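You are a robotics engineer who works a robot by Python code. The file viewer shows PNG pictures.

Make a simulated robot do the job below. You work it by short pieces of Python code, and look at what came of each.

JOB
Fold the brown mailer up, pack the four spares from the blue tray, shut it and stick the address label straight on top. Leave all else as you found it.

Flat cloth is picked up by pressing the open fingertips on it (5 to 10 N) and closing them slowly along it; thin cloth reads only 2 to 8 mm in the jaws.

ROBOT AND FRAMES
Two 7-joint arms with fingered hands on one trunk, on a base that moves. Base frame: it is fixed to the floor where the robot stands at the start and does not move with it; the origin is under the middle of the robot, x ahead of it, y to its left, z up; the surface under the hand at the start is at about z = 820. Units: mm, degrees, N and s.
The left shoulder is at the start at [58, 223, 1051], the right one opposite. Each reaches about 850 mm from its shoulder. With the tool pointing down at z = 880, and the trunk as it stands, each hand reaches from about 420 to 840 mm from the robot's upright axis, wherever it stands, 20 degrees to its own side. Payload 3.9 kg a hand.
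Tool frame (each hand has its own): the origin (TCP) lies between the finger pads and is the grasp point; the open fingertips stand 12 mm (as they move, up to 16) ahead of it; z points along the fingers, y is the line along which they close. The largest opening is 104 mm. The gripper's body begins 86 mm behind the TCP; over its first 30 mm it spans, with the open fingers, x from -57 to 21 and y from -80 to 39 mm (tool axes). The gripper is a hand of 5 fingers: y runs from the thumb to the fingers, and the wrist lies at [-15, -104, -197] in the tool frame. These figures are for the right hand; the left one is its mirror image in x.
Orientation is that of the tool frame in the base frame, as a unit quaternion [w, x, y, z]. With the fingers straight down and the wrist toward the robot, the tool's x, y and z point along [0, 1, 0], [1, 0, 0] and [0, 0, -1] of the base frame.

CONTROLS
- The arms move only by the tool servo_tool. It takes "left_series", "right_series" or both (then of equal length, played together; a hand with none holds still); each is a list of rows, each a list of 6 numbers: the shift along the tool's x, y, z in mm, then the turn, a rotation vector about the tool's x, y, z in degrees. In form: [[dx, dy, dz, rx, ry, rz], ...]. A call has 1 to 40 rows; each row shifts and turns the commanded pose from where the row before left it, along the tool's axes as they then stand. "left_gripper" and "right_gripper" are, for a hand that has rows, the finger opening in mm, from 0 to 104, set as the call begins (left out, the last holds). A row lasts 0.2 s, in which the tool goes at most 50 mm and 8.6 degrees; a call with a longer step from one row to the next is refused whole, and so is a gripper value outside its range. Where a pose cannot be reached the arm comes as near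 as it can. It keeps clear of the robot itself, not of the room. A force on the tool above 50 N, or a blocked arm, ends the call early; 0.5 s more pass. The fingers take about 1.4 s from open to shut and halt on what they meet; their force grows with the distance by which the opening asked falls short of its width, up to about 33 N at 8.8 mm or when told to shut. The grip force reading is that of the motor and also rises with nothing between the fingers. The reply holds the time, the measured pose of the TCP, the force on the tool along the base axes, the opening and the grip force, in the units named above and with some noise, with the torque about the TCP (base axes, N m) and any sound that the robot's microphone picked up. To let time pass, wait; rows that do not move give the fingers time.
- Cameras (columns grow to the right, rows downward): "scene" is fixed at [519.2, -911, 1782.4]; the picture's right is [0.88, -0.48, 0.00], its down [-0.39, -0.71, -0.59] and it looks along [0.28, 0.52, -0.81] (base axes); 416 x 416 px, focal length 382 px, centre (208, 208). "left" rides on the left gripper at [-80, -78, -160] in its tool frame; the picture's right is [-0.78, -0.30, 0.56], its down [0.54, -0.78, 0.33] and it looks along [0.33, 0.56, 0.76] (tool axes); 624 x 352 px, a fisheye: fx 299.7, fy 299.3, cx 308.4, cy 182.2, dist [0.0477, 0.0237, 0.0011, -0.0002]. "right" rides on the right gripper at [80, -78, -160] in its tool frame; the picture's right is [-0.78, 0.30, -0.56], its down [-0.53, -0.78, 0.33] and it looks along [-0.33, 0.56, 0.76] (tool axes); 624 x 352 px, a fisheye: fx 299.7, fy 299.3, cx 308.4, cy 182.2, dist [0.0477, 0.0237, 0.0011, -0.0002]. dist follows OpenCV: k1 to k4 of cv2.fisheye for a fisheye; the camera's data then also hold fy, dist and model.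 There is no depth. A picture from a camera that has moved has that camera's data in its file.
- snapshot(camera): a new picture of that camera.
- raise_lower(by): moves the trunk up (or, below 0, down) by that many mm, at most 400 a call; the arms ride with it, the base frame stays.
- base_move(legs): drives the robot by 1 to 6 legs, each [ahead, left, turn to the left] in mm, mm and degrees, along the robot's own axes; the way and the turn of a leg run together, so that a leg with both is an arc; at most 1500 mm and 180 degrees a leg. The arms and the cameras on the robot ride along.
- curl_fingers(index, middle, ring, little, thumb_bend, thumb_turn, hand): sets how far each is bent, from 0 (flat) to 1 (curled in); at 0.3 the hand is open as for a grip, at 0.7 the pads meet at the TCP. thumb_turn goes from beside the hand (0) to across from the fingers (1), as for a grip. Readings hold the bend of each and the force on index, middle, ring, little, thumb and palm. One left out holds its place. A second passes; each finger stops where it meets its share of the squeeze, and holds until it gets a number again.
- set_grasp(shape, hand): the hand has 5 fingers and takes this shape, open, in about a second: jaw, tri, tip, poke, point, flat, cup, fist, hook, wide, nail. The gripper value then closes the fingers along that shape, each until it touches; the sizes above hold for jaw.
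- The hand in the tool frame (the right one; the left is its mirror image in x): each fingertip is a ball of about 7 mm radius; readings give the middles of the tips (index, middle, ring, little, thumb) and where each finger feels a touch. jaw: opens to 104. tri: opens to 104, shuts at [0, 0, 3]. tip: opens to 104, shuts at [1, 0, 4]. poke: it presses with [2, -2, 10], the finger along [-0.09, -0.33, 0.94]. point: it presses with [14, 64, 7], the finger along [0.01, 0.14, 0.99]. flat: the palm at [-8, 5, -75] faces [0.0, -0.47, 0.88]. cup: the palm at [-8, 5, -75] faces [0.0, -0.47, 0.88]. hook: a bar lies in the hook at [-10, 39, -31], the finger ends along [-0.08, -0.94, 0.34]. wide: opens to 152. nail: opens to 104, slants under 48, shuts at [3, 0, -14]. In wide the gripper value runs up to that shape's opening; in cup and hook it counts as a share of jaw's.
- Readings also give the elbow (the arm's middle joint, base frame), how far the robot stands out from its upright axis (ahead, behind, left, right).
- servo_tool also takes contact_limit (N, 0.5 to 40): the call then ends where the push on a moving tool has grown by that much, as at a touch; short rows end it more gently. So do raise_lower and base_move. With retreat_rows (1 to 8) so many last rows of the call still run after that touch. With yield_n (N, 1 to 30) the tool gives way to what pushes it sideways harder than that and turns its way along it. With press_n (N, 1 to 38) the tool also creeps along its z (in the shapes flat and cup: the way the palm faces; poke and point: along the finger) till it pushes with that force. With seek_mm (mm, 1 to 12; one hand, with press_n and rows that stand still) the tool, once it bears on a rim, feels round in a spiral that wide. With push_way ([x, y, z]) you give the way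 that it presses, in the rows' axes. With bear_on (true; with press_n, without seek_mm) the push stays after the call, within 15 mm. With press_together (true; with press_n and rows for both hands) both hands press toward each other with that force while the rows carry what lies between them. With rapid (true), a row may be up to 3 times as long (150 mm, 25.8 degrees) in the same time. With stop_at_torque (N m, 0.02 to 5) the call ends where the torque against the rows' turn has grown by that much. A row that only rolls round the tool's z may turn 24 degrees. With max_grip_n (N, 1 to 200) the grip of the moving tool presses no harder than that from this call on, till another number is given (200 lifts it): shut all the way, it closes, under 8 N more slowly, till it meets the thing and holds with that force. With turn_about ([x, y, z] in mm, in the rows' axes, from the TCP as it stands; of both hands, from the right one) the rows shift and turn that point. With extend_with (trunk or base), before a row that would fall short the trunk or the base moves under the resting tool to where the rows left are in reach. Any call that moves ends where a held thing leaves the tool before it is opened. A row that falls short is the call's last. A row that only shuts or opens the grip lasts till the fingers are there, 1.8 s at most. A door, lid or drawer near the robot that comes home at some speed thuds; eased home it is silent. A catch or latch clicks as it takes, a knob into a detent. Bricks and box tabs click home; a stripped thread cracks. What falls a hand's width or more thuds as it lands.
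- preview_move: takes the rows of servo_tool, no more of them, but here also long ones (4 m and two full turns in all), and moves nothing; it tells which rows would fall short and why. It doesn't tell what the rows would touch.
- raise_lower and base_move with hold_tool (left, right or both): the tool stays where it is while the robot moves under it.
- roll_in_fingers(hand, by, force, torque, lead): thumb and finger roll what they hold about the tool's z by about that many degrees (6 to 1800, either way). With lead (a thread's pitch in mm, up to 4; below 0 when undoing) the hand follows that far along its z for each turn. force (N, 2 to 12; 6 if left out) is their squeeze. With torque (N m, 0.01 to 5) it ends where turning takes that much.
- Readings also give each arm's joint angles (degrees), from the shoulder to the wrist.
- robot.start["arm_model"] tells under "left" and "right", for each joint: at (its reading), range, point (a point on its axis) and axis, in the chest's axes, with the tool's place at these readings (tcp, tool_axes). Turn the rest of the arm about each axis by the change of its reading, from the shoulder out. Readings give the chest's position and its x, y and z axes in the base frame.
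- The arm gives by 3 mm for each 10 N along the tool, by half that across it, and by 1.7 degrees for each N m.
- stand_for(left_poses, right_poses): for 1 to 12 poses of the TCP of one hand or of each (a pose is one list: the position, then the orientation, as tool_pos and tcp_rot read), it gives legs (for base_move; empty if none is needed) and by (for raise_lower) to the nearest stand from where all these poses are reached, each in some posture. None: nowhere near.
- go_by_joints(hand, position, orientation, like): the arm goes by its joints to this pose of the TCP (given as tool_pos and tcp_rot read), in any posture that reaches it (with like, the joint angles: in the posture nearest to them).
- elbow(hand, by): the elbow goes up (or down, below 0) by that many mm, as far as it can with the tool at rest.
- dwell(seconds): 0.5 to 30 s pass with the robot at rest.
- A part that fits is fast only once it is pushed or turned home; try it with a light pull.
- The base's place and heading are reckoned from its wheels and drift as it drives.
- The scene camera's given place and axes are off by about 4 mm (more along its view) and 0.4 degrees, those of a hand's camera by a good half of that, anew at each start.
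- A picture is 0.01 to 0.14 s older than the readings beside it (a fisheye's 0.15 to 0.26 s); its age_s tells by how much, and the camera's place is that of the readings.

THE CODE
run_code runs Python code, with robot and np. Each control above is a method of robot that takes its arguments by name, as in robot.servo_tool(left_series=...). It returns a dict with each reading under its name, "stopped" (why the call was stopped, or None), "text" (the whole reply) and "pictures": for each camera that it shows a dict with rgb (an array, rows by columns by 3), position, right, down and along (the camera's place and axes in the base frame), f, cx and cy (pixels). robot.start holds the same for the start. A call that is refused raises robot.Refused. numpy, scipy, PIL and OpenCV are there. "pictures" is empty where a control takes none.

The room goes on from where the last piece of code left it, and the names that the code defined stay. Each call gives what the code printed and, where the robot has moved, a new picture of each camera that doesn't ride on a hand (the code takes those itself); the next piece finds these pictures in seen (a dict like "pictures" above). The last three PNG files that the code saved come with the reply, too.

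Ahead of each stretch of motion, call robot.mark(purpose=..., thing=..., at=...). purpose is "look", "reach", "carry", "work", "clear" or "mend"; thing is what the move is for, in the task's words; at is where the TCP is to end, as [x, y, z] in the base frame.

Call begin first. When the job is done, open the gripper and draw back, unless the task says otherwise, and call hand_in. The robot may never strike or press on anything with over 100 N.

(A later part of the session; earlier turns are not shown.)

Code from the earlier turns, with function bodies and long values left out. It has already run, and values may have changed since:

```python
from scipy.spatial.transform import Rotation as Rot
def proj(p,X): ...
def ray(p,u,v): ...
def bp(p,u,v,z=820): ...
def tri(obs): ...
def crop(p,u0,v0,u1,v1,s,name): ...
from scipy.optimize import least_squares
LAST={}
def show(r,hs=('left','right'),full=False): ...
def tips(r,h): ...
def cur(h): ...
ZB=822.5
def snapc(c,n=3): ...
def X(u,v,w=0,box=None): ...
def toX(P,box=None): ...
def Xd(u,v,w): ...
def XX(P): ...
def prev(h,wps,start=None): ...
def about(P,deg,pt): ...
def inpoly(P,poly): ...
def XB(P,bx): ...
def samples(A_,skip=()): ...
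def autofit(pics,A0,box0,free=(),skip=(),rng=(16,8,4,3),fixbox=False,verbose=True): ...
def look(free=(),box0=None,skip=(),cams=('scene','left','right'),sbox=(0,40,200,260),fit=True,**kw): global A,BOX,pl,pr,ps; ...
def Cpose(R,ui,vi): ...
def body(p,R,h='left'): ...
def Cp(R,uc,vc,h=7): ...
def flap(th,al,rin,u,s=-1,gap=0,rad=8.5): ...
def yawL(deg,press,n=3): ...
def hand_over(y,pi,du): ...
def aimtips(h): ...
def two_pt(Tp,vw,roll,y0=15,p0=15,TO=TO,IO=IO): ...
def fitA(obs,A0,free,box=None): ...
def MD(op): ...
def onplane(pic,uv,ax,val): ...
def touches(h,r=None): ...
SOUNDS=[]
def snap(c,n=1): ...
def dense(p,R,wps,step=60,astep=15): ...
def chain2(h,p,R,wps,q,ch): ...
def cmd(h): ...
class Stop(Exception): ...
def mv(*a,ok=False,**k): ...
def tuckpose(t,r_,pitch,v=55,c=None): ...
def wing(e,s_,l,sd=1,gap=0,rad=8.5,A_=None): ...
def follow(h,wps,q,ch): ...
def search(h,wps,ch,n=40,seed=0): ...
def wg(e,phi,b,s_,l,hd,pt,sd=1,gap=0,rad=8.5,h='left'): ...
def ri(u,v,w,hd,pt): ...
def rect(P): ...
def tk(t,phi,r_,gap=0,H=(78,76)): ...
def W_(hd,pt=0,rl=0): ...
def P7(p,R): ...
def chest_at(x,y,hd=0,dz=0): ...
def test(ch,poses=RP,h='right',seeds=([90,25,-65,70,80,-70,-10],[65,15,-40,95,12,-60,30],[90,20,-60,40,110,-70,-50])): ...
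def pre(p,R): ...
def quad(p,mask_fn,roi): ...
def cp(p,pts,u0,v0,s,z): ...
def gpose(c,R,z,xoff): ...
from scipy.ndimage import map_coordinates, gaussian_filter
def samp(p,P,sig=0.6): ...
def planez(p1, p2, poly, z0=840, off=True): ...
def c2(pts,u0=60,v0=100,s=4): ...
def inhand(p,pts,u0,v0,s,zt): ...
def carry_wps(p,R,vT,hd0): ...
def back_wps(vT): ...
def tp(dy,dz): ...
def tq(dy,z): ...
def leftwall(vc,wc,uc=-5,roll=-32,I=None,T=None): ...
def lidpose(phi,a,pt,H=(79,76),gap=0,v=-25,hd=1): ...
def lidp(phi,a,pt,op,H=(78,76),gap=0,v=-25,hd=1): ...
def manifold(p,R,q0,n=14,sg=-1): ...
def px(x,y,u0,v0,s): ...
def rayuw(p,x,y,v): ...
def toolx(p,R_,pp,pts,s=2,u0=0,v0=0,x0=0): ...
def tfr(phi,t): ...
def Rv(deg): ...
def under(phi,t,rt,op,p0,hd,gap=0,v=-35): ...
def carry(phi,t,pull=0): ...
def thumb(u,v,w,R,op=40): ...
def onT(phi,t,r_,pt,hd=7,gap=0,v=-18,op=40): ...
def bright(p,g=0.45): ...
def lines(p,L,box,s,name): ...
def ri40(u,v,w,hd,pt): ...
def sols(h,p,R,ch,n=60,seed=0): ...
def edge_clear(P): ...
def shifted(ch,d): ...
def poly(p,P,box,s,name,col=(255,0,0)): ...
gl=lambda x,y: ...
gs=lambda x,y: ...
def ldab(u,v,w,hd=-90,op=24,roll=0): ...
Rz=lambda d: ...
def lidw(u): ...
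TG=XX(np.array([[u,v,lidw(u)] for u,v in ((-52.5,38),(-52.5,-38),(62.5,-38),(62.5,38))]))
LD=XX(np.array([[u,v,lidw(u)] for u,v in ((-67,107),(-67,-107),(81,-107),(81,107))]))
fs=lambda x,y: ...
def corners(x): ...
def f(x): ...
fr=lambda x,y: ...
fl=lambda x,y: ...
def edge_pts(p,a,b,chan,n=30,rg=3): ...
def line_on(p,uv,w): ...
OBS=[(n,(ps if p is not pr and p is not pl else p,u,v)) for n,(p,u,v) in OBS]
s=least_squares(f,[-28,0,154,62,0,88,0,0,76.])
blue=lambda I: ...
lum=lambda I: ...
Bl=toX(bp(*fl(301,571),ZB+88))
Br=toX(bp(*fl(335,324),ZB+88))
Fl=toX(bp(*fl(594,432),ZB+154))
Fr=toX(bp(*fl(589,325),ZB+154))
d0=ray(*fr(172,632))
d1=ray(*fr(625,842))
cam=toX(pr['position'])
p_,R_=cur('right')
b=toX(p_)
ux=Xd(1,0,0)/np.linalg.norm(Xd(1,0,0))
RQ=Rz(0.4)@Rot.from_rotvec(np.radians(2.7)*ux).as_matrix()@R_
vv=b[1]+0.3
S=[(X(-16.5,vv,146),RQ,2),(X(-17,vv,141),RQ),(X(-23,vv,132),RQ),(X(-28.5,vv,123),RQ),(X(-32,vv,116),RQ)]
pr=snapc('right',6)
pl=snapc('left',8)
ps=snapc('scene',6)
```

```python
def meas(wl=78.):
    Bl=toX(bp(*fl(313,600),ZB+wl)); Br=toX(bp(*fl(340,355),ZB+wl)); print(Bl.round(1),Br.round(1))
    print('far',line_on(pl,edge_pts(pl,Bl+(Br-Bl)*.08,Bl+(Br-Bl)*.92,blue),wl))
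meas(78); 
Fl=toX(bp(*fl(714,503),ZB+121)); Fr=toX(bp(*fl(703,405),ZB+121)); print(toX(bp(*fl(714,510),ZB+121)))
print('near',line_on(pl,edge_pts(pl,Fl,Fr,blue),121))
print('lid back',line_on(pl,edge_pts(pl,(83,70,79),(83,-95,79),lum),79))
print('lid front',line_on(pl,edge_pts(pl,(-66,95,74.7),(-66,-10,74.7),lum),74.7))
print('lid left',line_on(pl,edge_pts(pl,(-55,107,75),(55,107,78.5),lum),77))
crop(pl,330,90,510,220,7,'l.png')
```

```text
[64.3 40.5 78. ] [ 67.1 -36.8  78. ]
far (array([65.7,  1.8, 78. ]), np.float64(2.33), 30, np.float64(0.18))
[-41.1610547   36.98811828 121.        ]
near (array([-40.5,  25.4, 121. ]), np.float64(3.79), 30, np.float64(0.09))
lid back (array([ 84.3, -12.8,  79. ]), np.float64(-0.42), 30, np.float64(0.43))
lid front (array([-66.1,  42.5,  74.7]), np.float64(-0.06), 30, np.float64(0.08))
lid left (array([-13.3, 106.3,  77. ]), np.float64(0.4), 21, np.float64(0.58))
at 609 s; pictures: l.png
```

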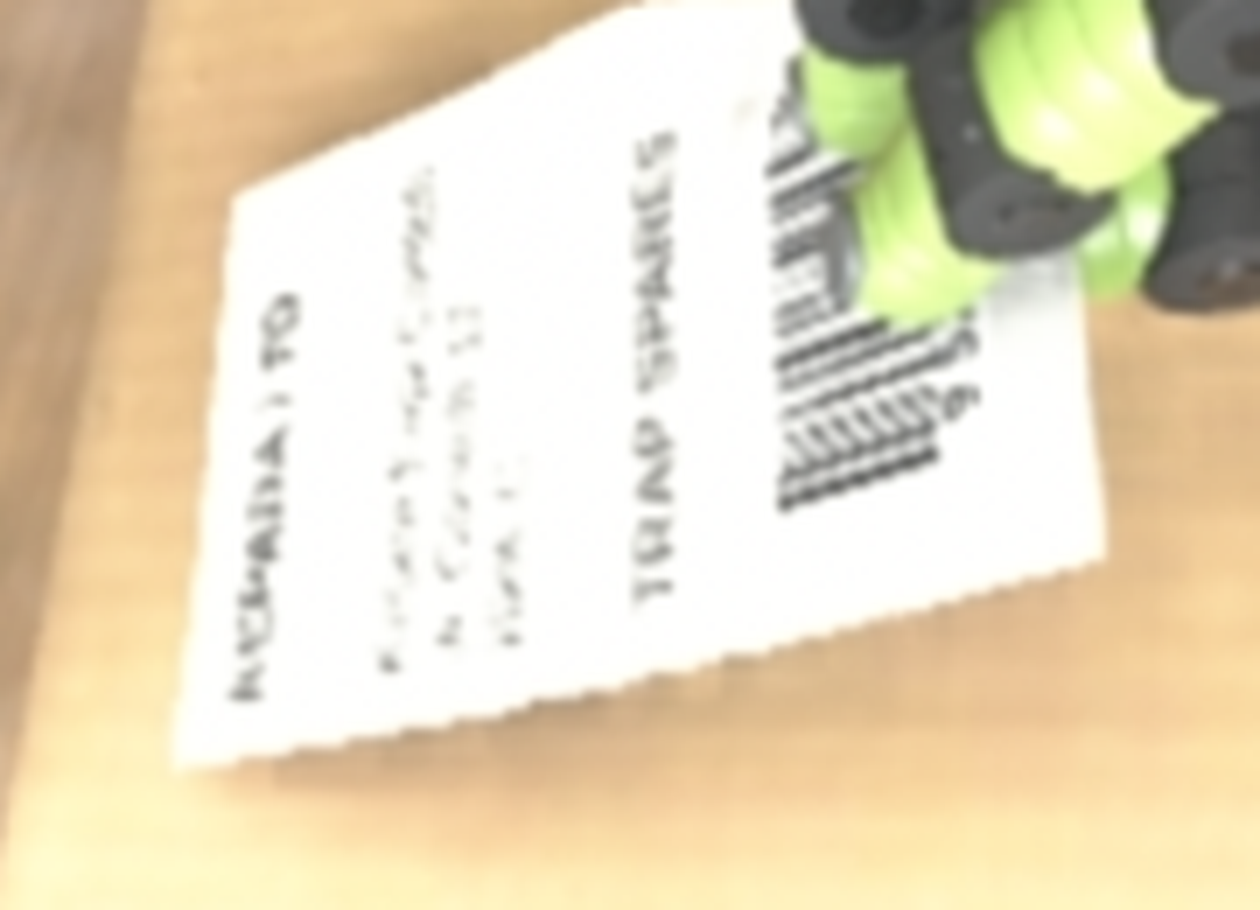

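```python
p_,R_=cur('right')
tgt=p_+Xd(-1.5,0.5,-1.5)
mv(right=[(tgt,Rz(-2.3)@R_,3)],contact_limit=3,ok=True)
print(LAST['r'].get('right_touch'),toX(cur('right')[0]).round(1))
pr=snapc('right',6); pl=snapc('left',8)
def trace(Bl,Br,w,ch=blue,rg=4):
    Bl=np.array(Bl,float); Br=np.array(Br,float); return line_on(pl,edge_pts(pl,Bl+(Br-Bl)*.08,Bl+(Br-Bl)*.92,ch,rg=rg),w)
print('far',trace((64.5,38,78),(64.5,-38,78),78))
print('near',trace((-42,37,120),(-42,13,120),120))
print('lid back',trace((83,75,79),(83,-100,79),79,lum)); print('lid front',trace((-66,100,74.7),(-66,-10,74.7),74.7,lum))
poly(pl,[TG,LD],(310,50,560,330),4,'l.png'); poly(pr,[],(180,170,380,330),6,'r.png')
```

```text
t 609.8 stopped: None
  right pos [583.6 -82.4 937.3] B [-172.  -138.7  114.8] F [0.0, -0.2, 0.0] T [-0.02, -0.01, 0.0] w 0.0 ff [6.7, 3.1, 0.0, 0.0, 10.0, 0.1] q [89, -2, -105, 92, -26, -94, 106] elb [470.5, -455.7, 988.0]
  extra {'right_touch': [[5.5, 0.9, 3.0], [-11.0, 0.6, 2.9], None, None, [-0.9, -0.6, 2.8]], "right joints allow a turn about the tool's z of": [70.0, -130.0], 'stops so far': 1}
   err right [ 0.2 -1.1 -1.5] 0.5
[[5.5, 0.9, 3.0], [-11.0, 0.6, 2.9], None, None, [-0.9, -0.6, 2.8]] [-35.4   2.  114.8]
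far (array([63.7,  0.2, 78. ]), np.float64(0.56), 30, np.float64(0.16))
near (array([-43.2,  25. , 120. ]), np.float64(1.58), 30, np.float64(0.07))
lid back (array([ 83.9, -12.7,  79. ]), np.float64(-0.46), 30, np.float64(0.39))
lid front (array([-66. ,  45. ,  74.7]), np.float64(-0.09), 30, np.float64(0.08))
at 610 s; pictures: scene, l.png, r.png
```

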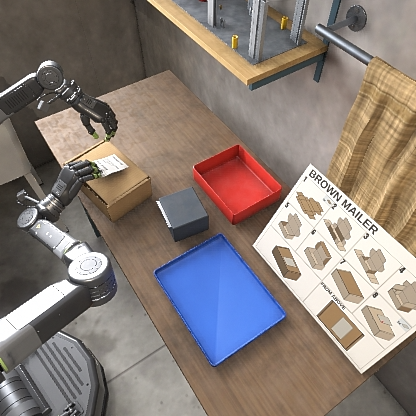

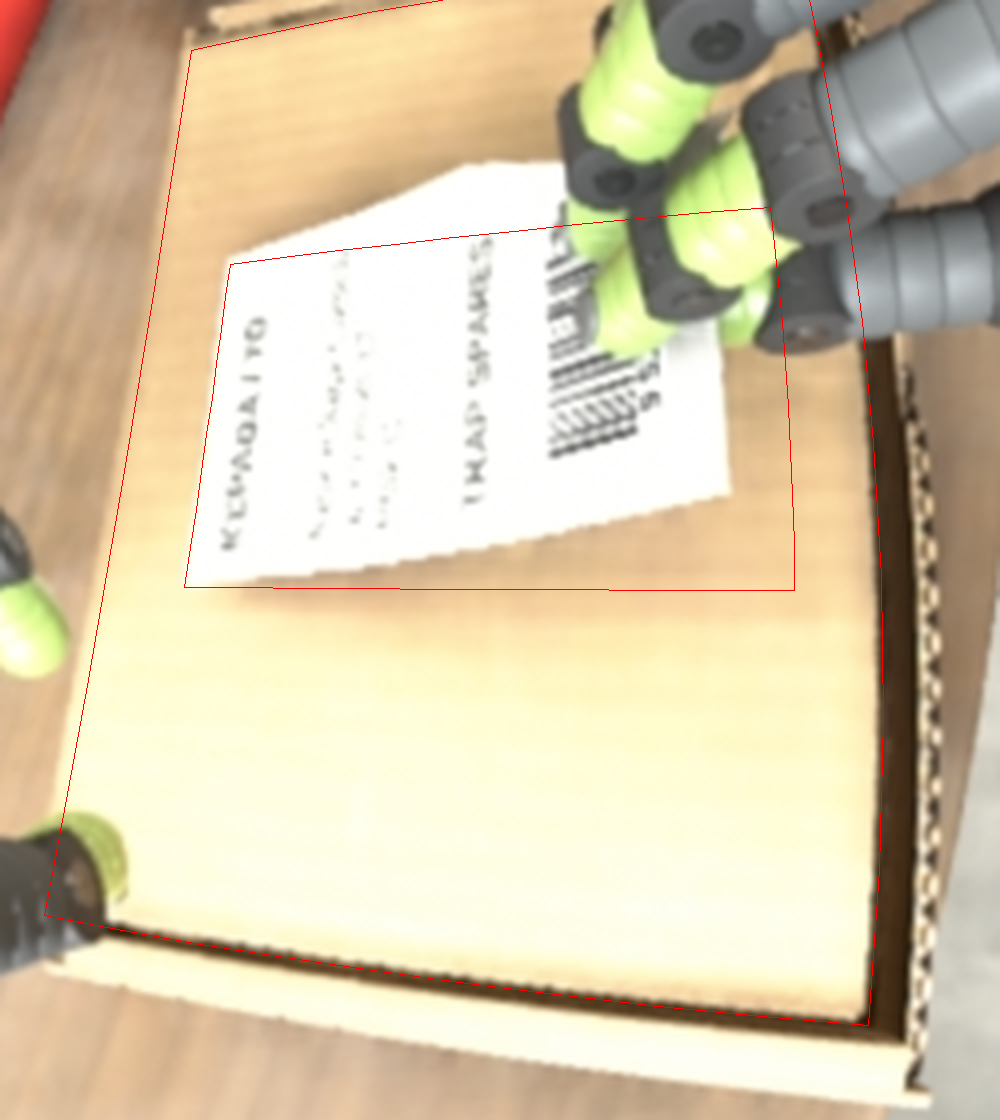

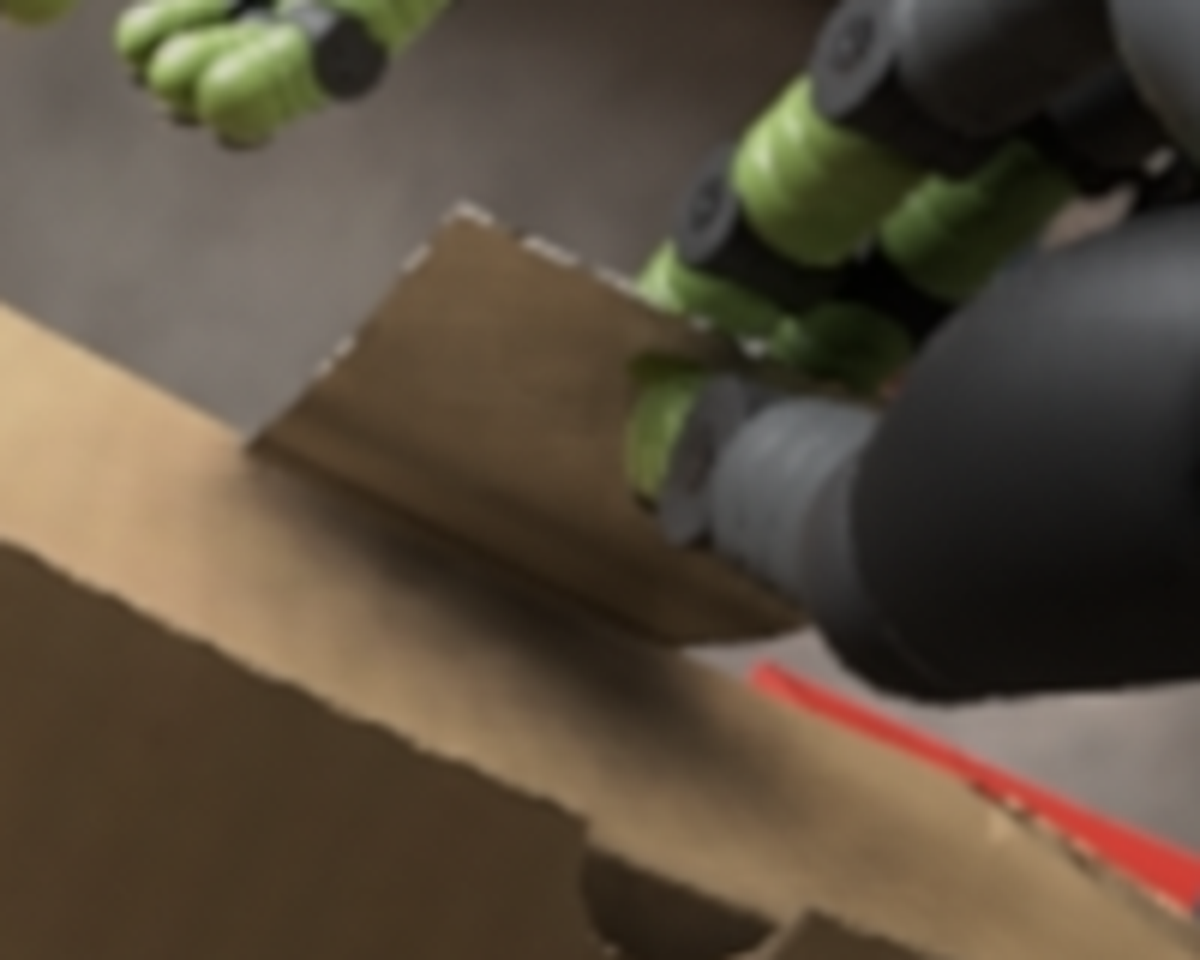

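```python
p_,R_=cur('right')
S=[ldab(54,25,112,-75),ldab(53,0,97,-78)+(2,),ldab(53,0,90,-78)]
robot.mark(purpose='work',thing='far end of the address label',at=ldab(53,0,85,-78)[0].round().tolist())
mv(left=S,right=[(p_+Xd(0,0.8,0),Rz(-0.6)@R_,2)])
print(toX(tips(LAST['r'],'left')).round(1).tolist(),touches('left'))
r=show(robot.servo_tool(left_series=[[0.]*6]*6,press_n=8,bear_on=True))
print(toX(tips(r,'left')).round(1).tolist(),touches('left'))
pr=snapc('right',4); pl=snapc('left',6); ps=snapc('scene',4)
poly(pl,[TG,LD],(150,0,624,352),3,'l.png'); poly(pr,[],(150,150,400,330),5,'r.png'); poly(ps,[TG,LD],(55,125,165,225),10,'s.png')
```

```text
t 611.7 stopped: None
  left pos [671.9 -58.2 916.5] B [ -81.9 -122.4   94. ] F [-1.0, -0.6, -0.1] T [0.0, -0.03, 0.0] w 24.0 ff [0.0, 0.0, 0.0, 0.0, 0.0, 0.0] q [96, 23, -65, 47, 99, -78, -46] elb [324.1, 51.0, 1041.1]
  right pos [584.7 -80.6 936.8] B [-170.8 -137.   114.3] F [0.7, -0.6, 0.3] T [-0.05, 0.01, 0.0] w 0.0 ff [6.7, 3.1, 0.0, 0.1, 10.0, 0.1] q [86, -2, -101, 92, -30, -93, 102] elb [467.5, -457.3, 973.4]
  extra {'right_touch': [[5.6, 1.1, 2.9], [-10.9, 0.6, 3.2], None, None, [-0.6, 0.1, 2.2]], "left joints allow a turn about the tool's z of": [10.0, -150.0], "right joints allow a turn about the tool's z of": [80.0, -130.0], 'stops so far': 1}
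   err left [-0.1  1.2  0.5] 0.3
   err right [ 1.3  1.  -0.5] 0.4
[[58.2, -17.2, 90.3], [73.6, -11.9, 89.9], [88.7, -5.3, 93.9], [103.5, -2.5, 106.2], [49.7, 21.0, 90.9]] []
t 613.1 stopped: None
  left pos [673.  -59.  912.4] B [ -80.9 -123.3   89.9] F [-0.6, 0.8, 7.3] T [0.16, 0.14, -0.02] w 24.3 ff [0.1, 0.0, 0.0, 0.1, 7.8, 0.0] q [96, 23, -65, 47, 99, -78, -47] elb [323.2, 49.7, 1038.9]
  right pos [584.9 -80.6 936.3] B [-170.6 -137.   113.8] F [2.0, 0.3, -0.5] T [-0.01, 0.0, -0.01] w 0.0 ff [6.4, 2.8, 0.0, 0.0, 9.9, 0.0] q [86, -2, -101, 92, -30, -93, 103] elb [467.5, -457.3, 973.4]
  extra {'left_mean force': [-0.15, 0.63, 5.47], 'left_still pressing with': 8, 'left_touch': [None, None, None, None, [-5.1, -23.1, 12.3]], 'right_mean force': [1.15, 0.25, -0.66], 'right_touch': [[5.7, 1.2, 2.4], [-11.5, 1.2, 3.6], None, None, [-0.2, 0.2, 3.2]], "left joints allow a turn about the tool's z of": [20.0, -150.0], 'stops so far': 1}
[[59.0, -18.3, 86.2], [74.4, -12.9, 85.8], [89.6, -6.4, 89.8], [104.3, -3.6, 102.0], [50.6, 20.0, 86.8]] [None, None, None, None, [43.9, 20.7, 77.1]]
at 613 s; pictures: scene, l.png, r.png, s.png
```

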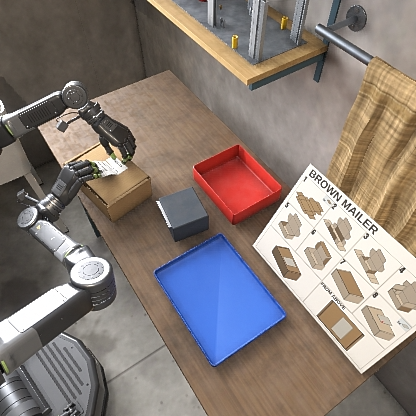

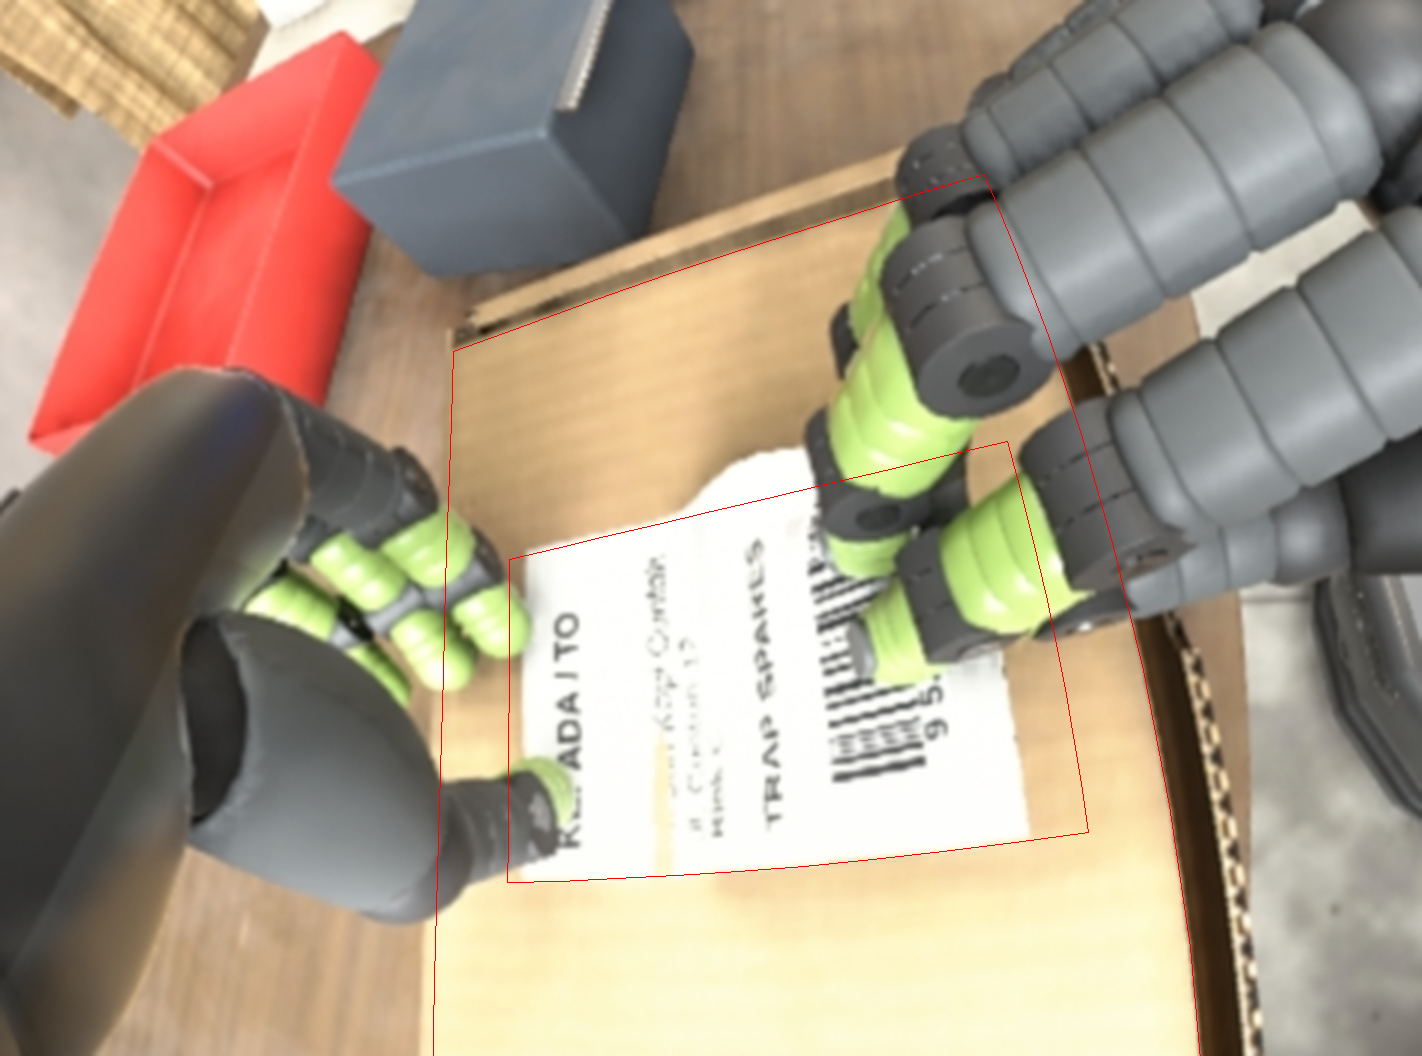

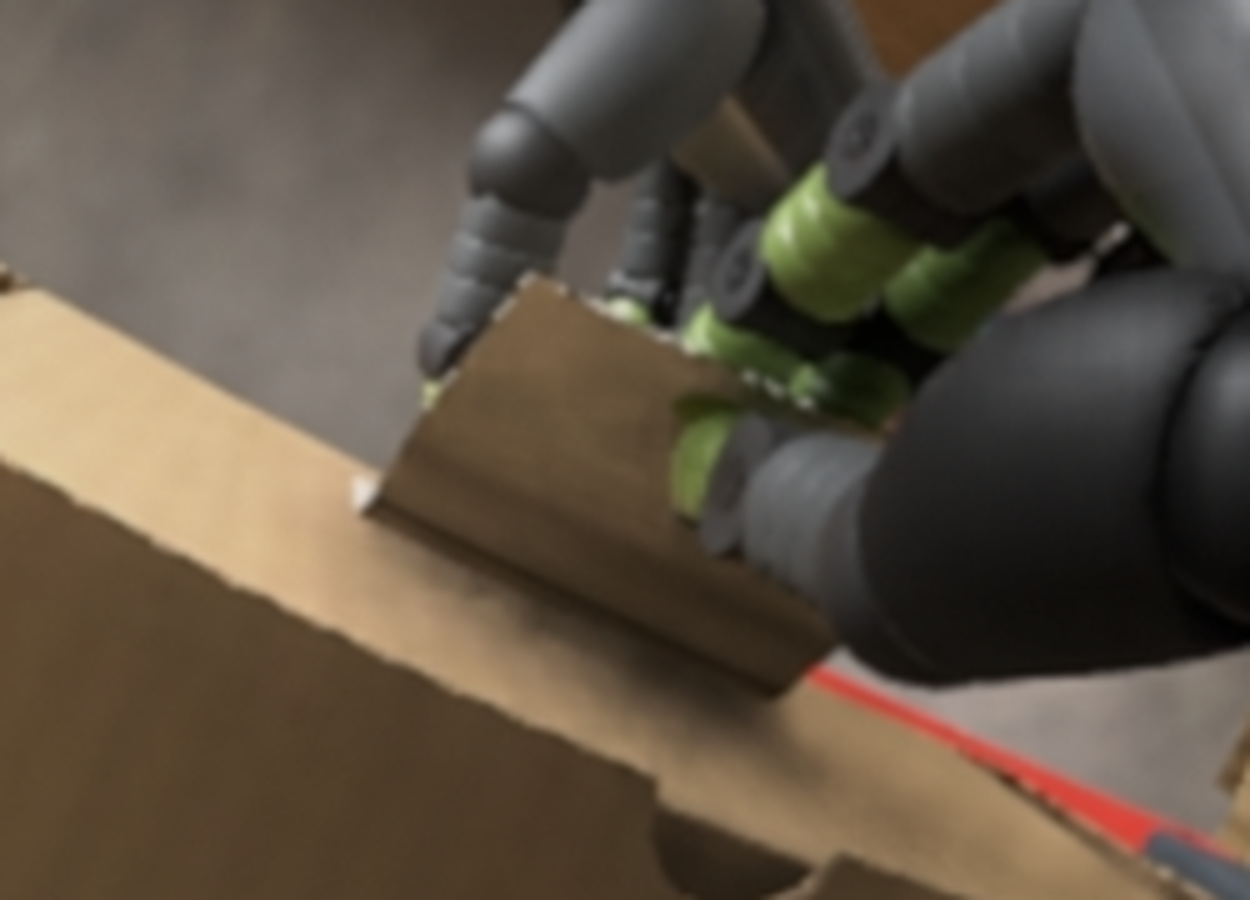

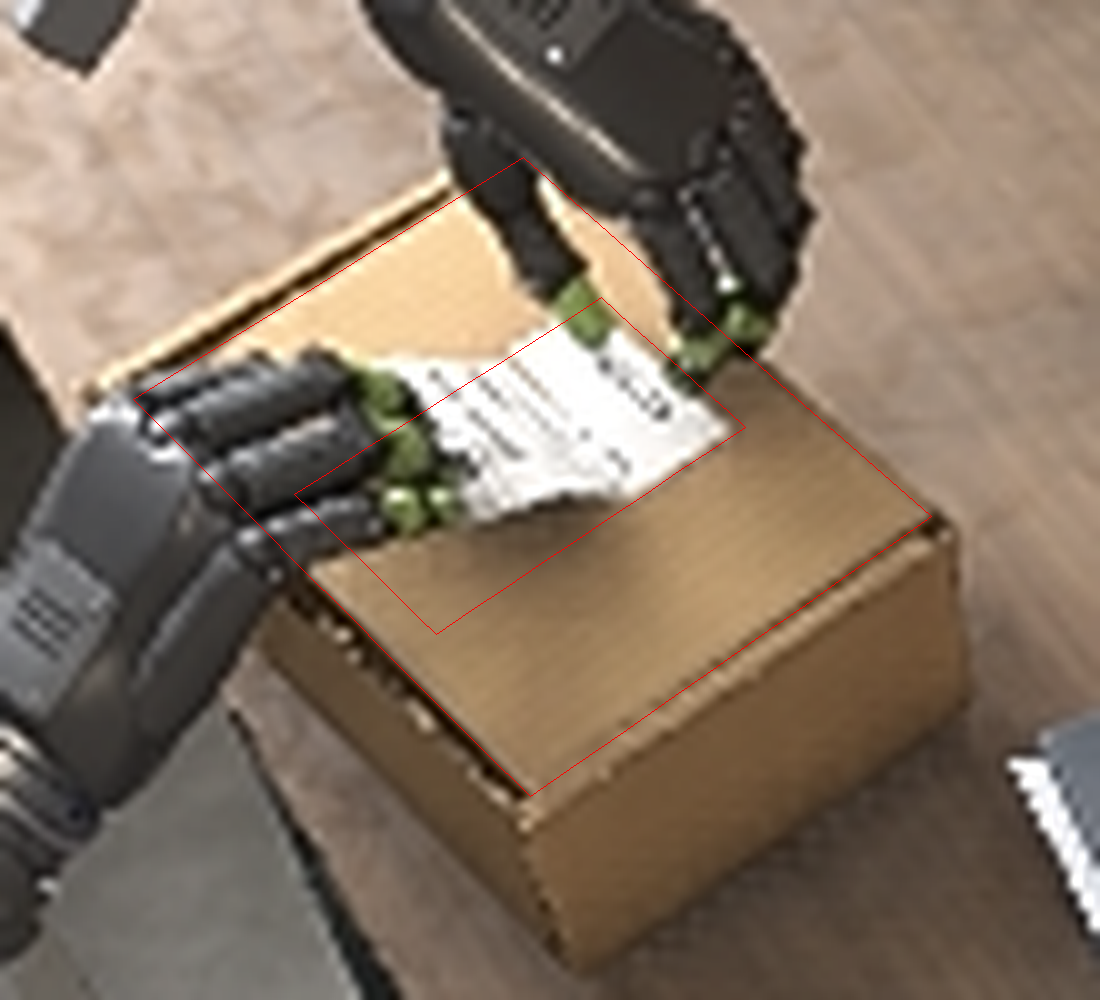

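```python
p_,R_=cur('right')
S=[(p_+Xd(1,0,1.5),R_,2),(p_+Xd(-12,0,3),R_,2),(p_+Xd(-40,-5,5),R_),(p_+Xd(-85,-60,20),Rz(-6)@R_),(p_+Xd(-115,-140,35),W_(12,60))]
prev('right',S)
robot.mark(purpose='clear',thing='address label',at=S[-1][0].round().tolist())
mv(right=S,right_gripper=9,max_grip_n=200,ok=True)
print(touches('left'),touches('right'))
pr=snapc('right',4); pl=snapc('left',8); ps=snapc('scene',4)
poly(pl,[TG,LD],(250,30,624,352),3,'l.png'); poly(pr,[],(0,0,624,352),2,'r.png'); poly(ps,[TG,LD],(55,125,165,225),10,'s.png')
```

```text
every row is in reach
right fingertips at the last pose, as now bent (base frame): [[513.0, -238.0, 975.0], [518.0, -255.0, 975.0], [515.0, -272.0, 974.0], [510.0, -289.0, 981.0], [509.0, -246.0, 966.0]]
t 617.1 stopped: None
  right pos [ 511.9 -244.6  973.6] B [-257.8 -293.9  151.1] F [-0.3, 0.6, -0.3] T [0.0, -0.01, 0.0] w 6.4 ff [0.0, 0.1, 0.0, 0.0, 0.4, 0.1] q [65, 13, -79, 131, -42, -108, 63] elb [439.2, -548.1, 871.6]
  extra {'left_still pressing with': 8, 'left_touch': [None, None, None, None, [-3.8, -24.3, 12.6]], 'right_touch': [None, None, None, None, [0.0, -3.7, 3.1]], "right joints allow a turn about the tool's z of": [60.0, -280.0], 'stops so far': 1}
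   err right [1.6 1.1 2.3] 0.4
[None, None, None, None, [43.9, 22.6, 76.4]] [None, None, None, None, [-146.0, -136.1, 146.4]]
at 617 s; pictures: scene, l.png, r.png, s.png
```

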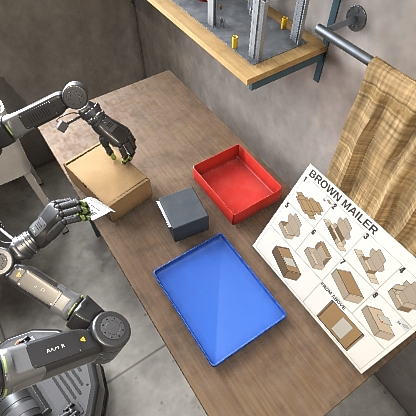

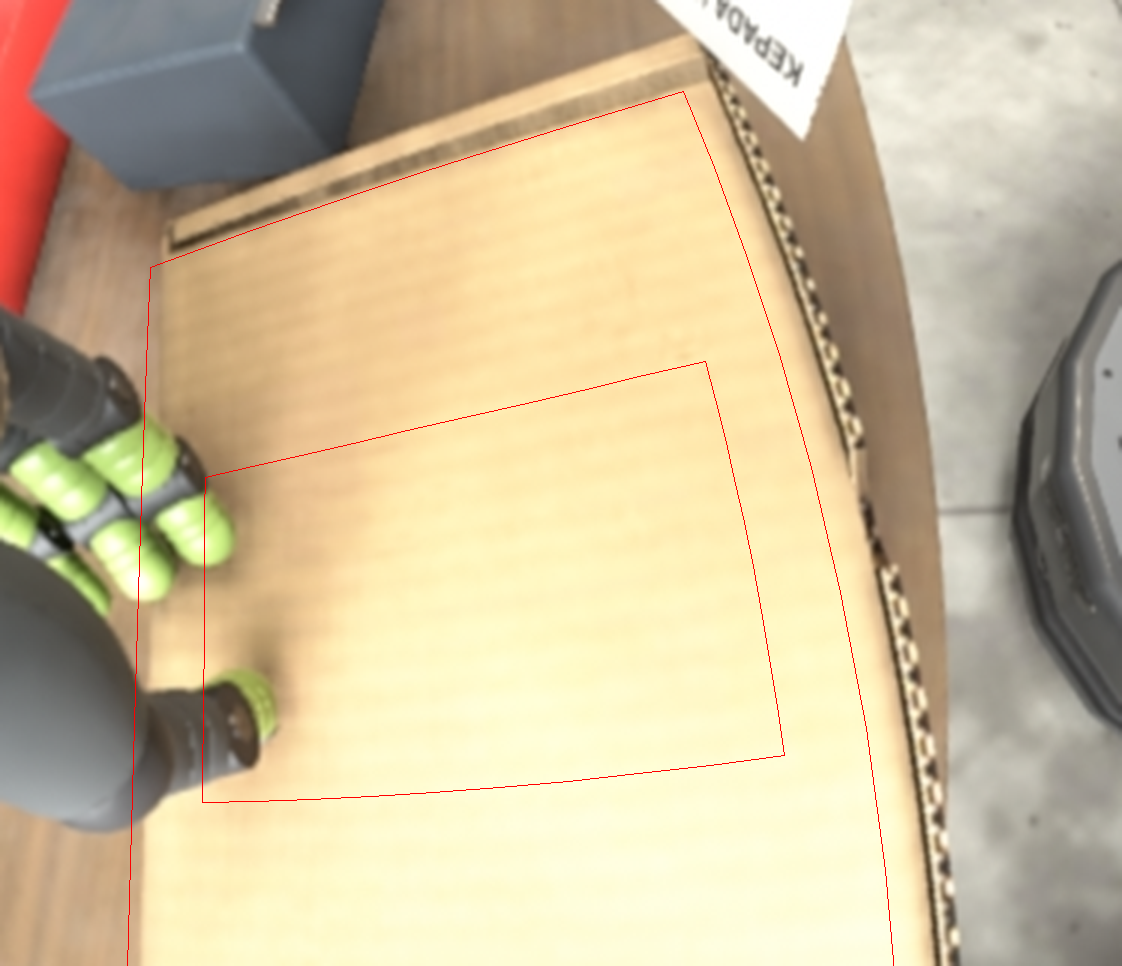

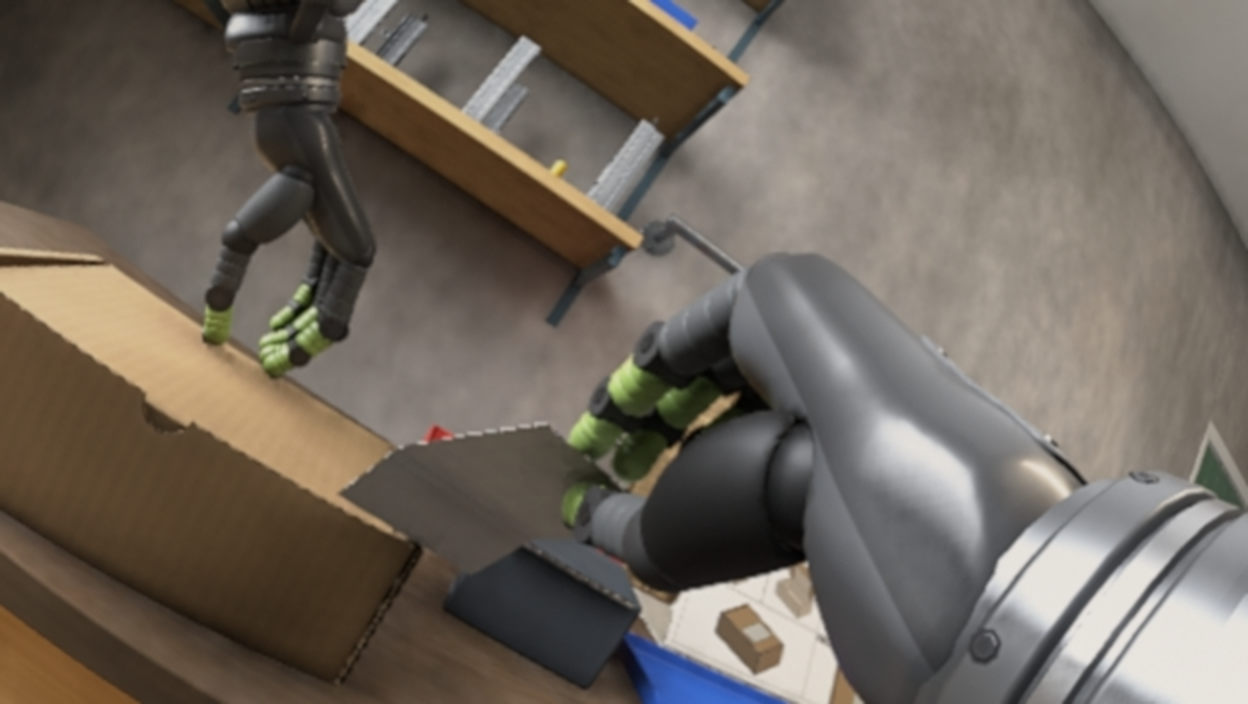

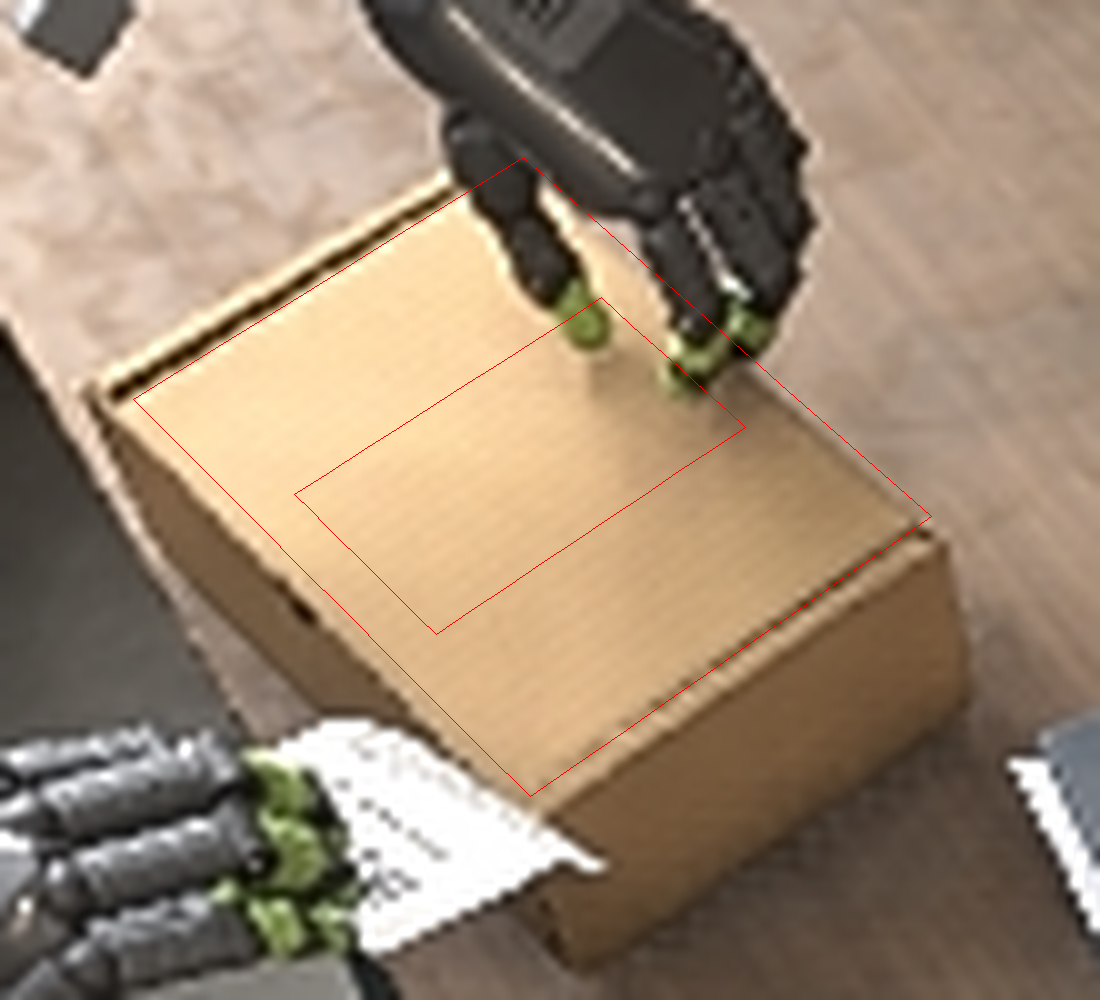

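```python
r=LAST['r']; print(r['right_fingertips'],r['right_gripper_width'],r['right_touch'],r['right_finger forces']); print(r['text'])
pr=snapc('right',10); ps=snapc('scene',10); pl=snapc('left',4)
crop(bright(pr,0.6),160,170,350,310,7,'r.png'); crop(ps,60,185,125,235,16,'s.png'); crop(pl,400,0,624,130,5,'l.png')
```

```text
[[7.8, 9.0, 4.4], [-11.4, 10.3, 4.0], [-27.5, 7.3, -1.4], [-41.9, 8.5, -11.9], [0.0, -11.1, 2.8]] 6.4 [None, None, None, None, [0.0, -3.7, 3.1]] [0.0, 0.1, 0.0, 0.0, 0.4, 0.1]
time_s: 617.1
left_tool_pos: [672.2, -58.9, 912.0]
left_tcp_rot: [0.01, 0.95, 0.312, 0.001]
left_wrist_force: [-1.6, -1.0, 7.1]
left_still pressing with: 8
left_torque: [0.12, 0.14, 0.02]
left_gripper_width: 24.1
left_finger_force: 0.1
left_shape: jaw
left_bend: [0.61, 0.61, 0.61, 0.61, 0.61, 1.0]
left_finger forces: [0.0, 0.1, 0.0, 0.0, 7.3, 0.1]
left_fingertips: [[-5.2, 18.9, 4.1], [11.1, 19.5, 4.5], [27.6, 19.0, 0.4], [42.3, 22.0, -11.8], [-0.5, -21.2, 2.9]]
left_touch: [-, -, -, -, [-3.8, -24.3, 12.6]]
left_joint angles: [95.6, 22.6, -65.0, 46.7, 98.6, -78.0, -46.9]
left_elbow: [323.3, 48.7, 1042.5]
right_tool_pos: [511.9, -244.6, 973.6]
right_tcp_rot: [0.317, 0.545, 0.671, 0.39]
right_wrist_force: [-0.3, 0.6, -0.3]
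right_torque: [0.0, -0.01, 0.0]
right_gripper_width: 6.4
right_finger_force: 0.0
right_shape: jaw
right_bend: [0.69, 0.67, 0.7, 0.7, 0.68, 1.0]
right_finger forces: [0.0, 0.1, 0.0, 0.0, 0.4, 0.1]
right_fingertips: [[7.8, 9.0, 4.4], [-11.4, 10.3, 4.0], [-27.5, 7.3, -1.4], [-41.9, 8.5, -11.9], [0.0, -11.1, 2.8]]
right_touch: [-, -, -, -, [0.0, -3.7, 3.1]]
right_joint angles: [64.9, 12.6, -79.1, 130.8, -41.7, -107.5, 63.2]
right_elbow: [439.2, -548.1, 871.6]
right joints allow a turn about the tool's z of: [60.0, -280.0]
trunk travel left (down, up): [-177.0, 215.0]
robot x, y, heading: [55.1, -364.7, 14.8]
stands out: [743.0, 423.0, 407.0, 346.0]
chest position: [72.6, -361.1, 1058.5]
chest axes: [[0.9541, 0.25, -0.1651], [-0.2536, 0.9673, -0.0005], [0.1596, 0.0424, 0.9863]]
stops so far: 1
at 617 s; pictures: r.png, s.png, l.png
```

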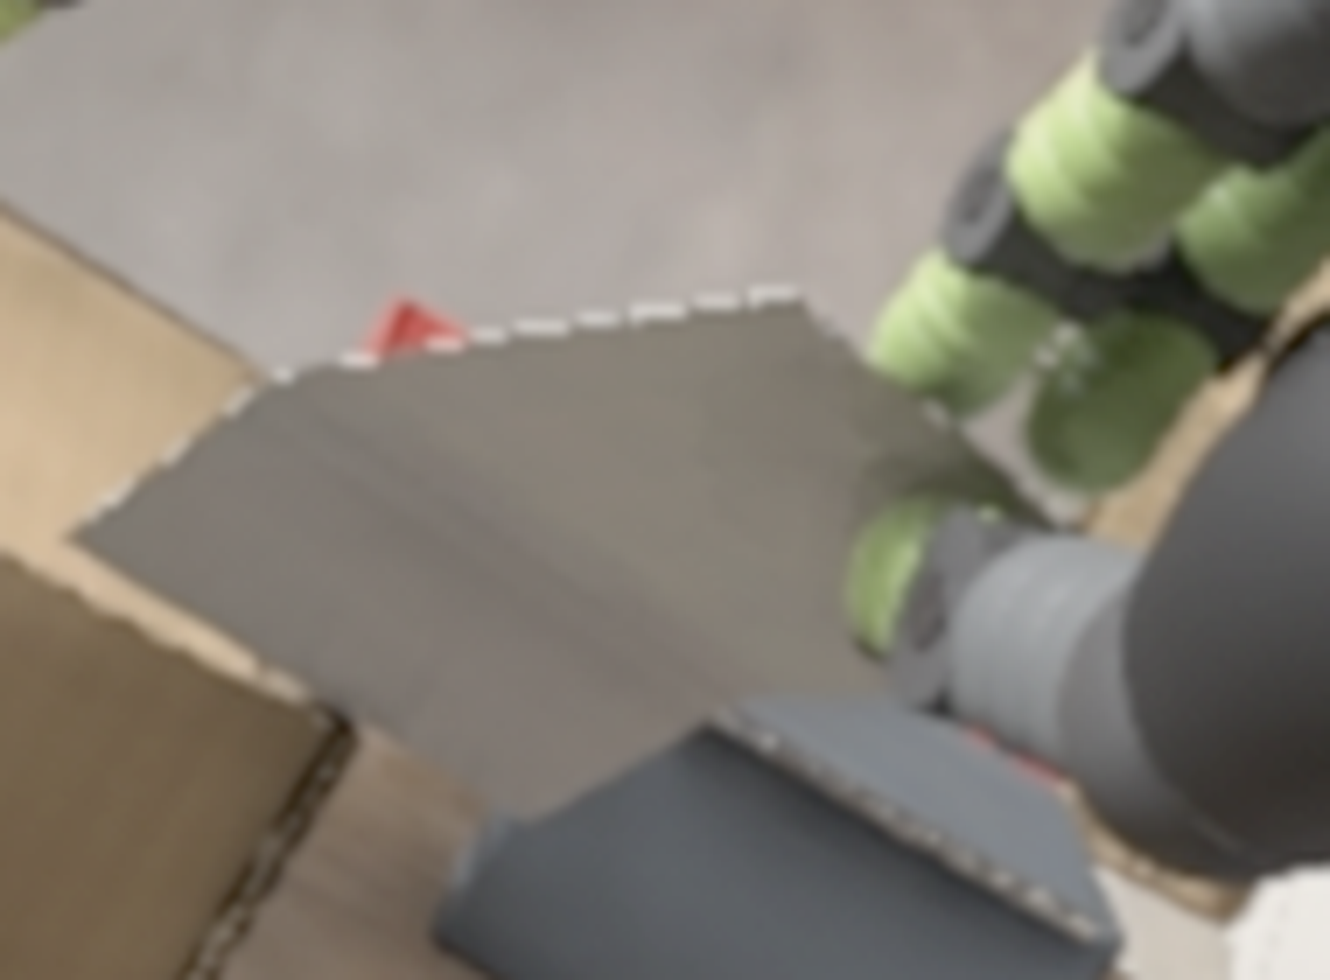

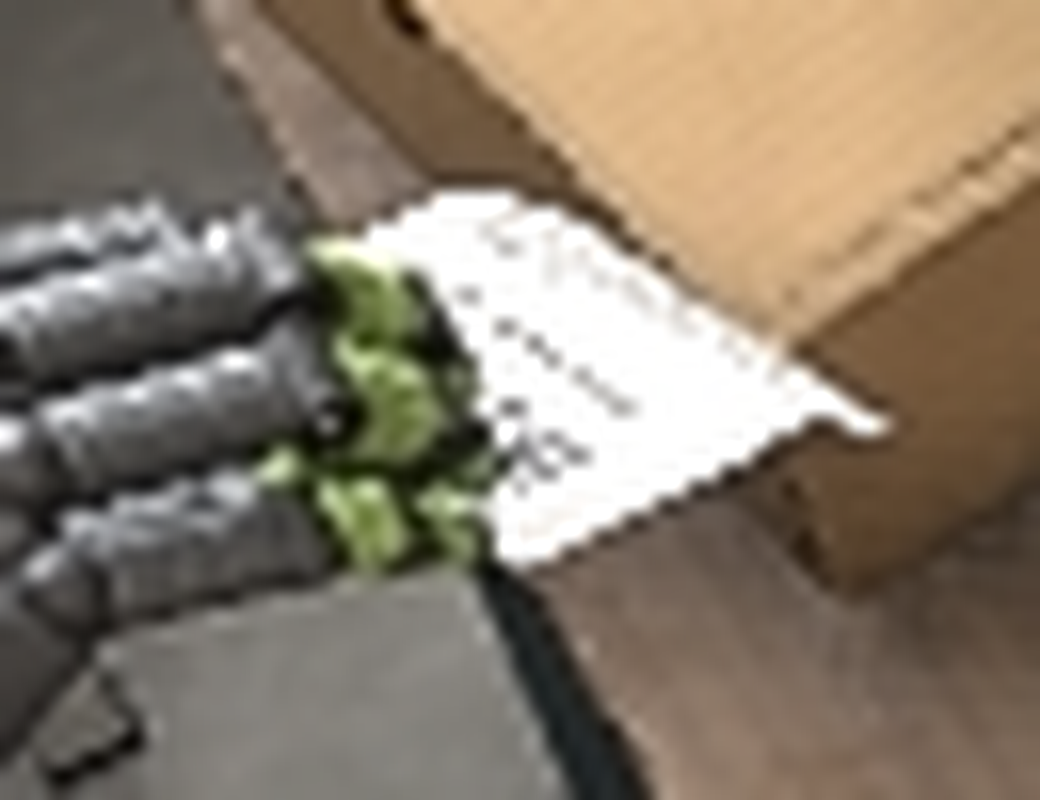

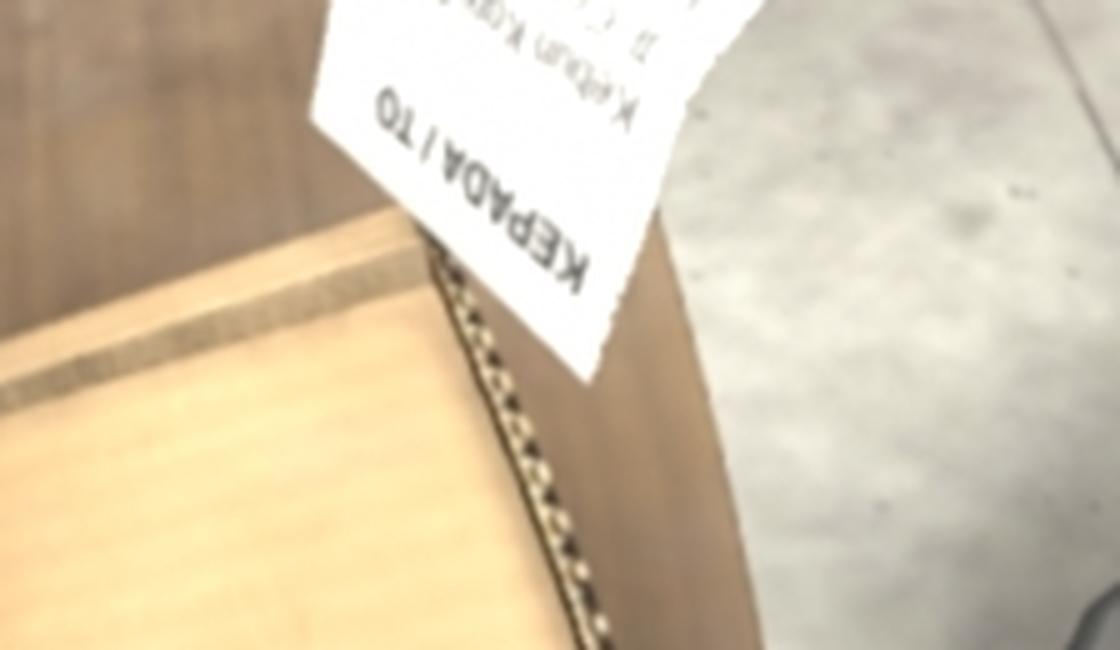

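```python
fr=lambda x,y:(pr,160+x/7-.5,170+y/7-.5); fl=lambda x,y:(pl,400+x/5-.5,y/5-.5); fs=lambda x,y:(ps,60+x/16-.5,185+y/16-.5)
p_,R_=cur('right')
for n,o in (('BL',[fr(68,538),fl(590,385)]),('BR',[fr(520,828),fl(309,121),fs(892,432)]),('kinkL',[fr(285,375),fl(692,100),fs(470,190)]),('kinkR',[fr(715,718),fs(812,420)])):
    c=tri(o); print(n,'box',toX(c[0]).round(1),'tool',(R_.T@(c[0]-p_)).round(1),c[1])
# near strip: plane through the thumb's touch, normal y
def on_tool(o,y=-3.2):
    d=R_.T@ray(*o); c=R_.T@(o[0]['position']-p_); return c+d*(y-c[1])/d[1]
for n,o in (('FL',fr(800,292)),('edge',fr(1065,525)),('FR',fs(515,565))): print(n,on_tool(o).round(1),toX(p_+R_@on_tool(o)).round(1))
print(toX(p_),SOUNDS)
```

```text
BL box [-85.4 -75.9  84.6] tool [ 63.5 -29.1  83.3] [array([-0.,  0.]), array([-0., -0.])]
BR box [ -67.5 -146.6   74.6] tool [ -6.  -27.  107.2] [array([ 0.3, -3.3]), array([1. , 1.4]), array([0.2, 0.9])]
kinkL box [-101.6  -83.5  118.1] tool [55.  -7.8 53. ] [array([-0.7, -1.9]), array([-0.2, -0.1]), array([0.2, 0.5])]
kinkR box [ -83.5 -154.2  102.7] tool [-14.5 -10.3  79.8] [array([-0.7, -1.9]), array([0.1, 0.6])]
FL [ 28.9  -3.2 -15.4] [-160.2 -106.3  155.9]
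edge [-7.8 -3.2 -3.3] [-151.7 -143.5  150. ]
FR [-38.   -3.2   6.2] [-145.2 -174.2  145.3]
[-146.83935252 -136.00330792  151.1       ] []
at 617 s; pictures: none, as the robot has not moved
```

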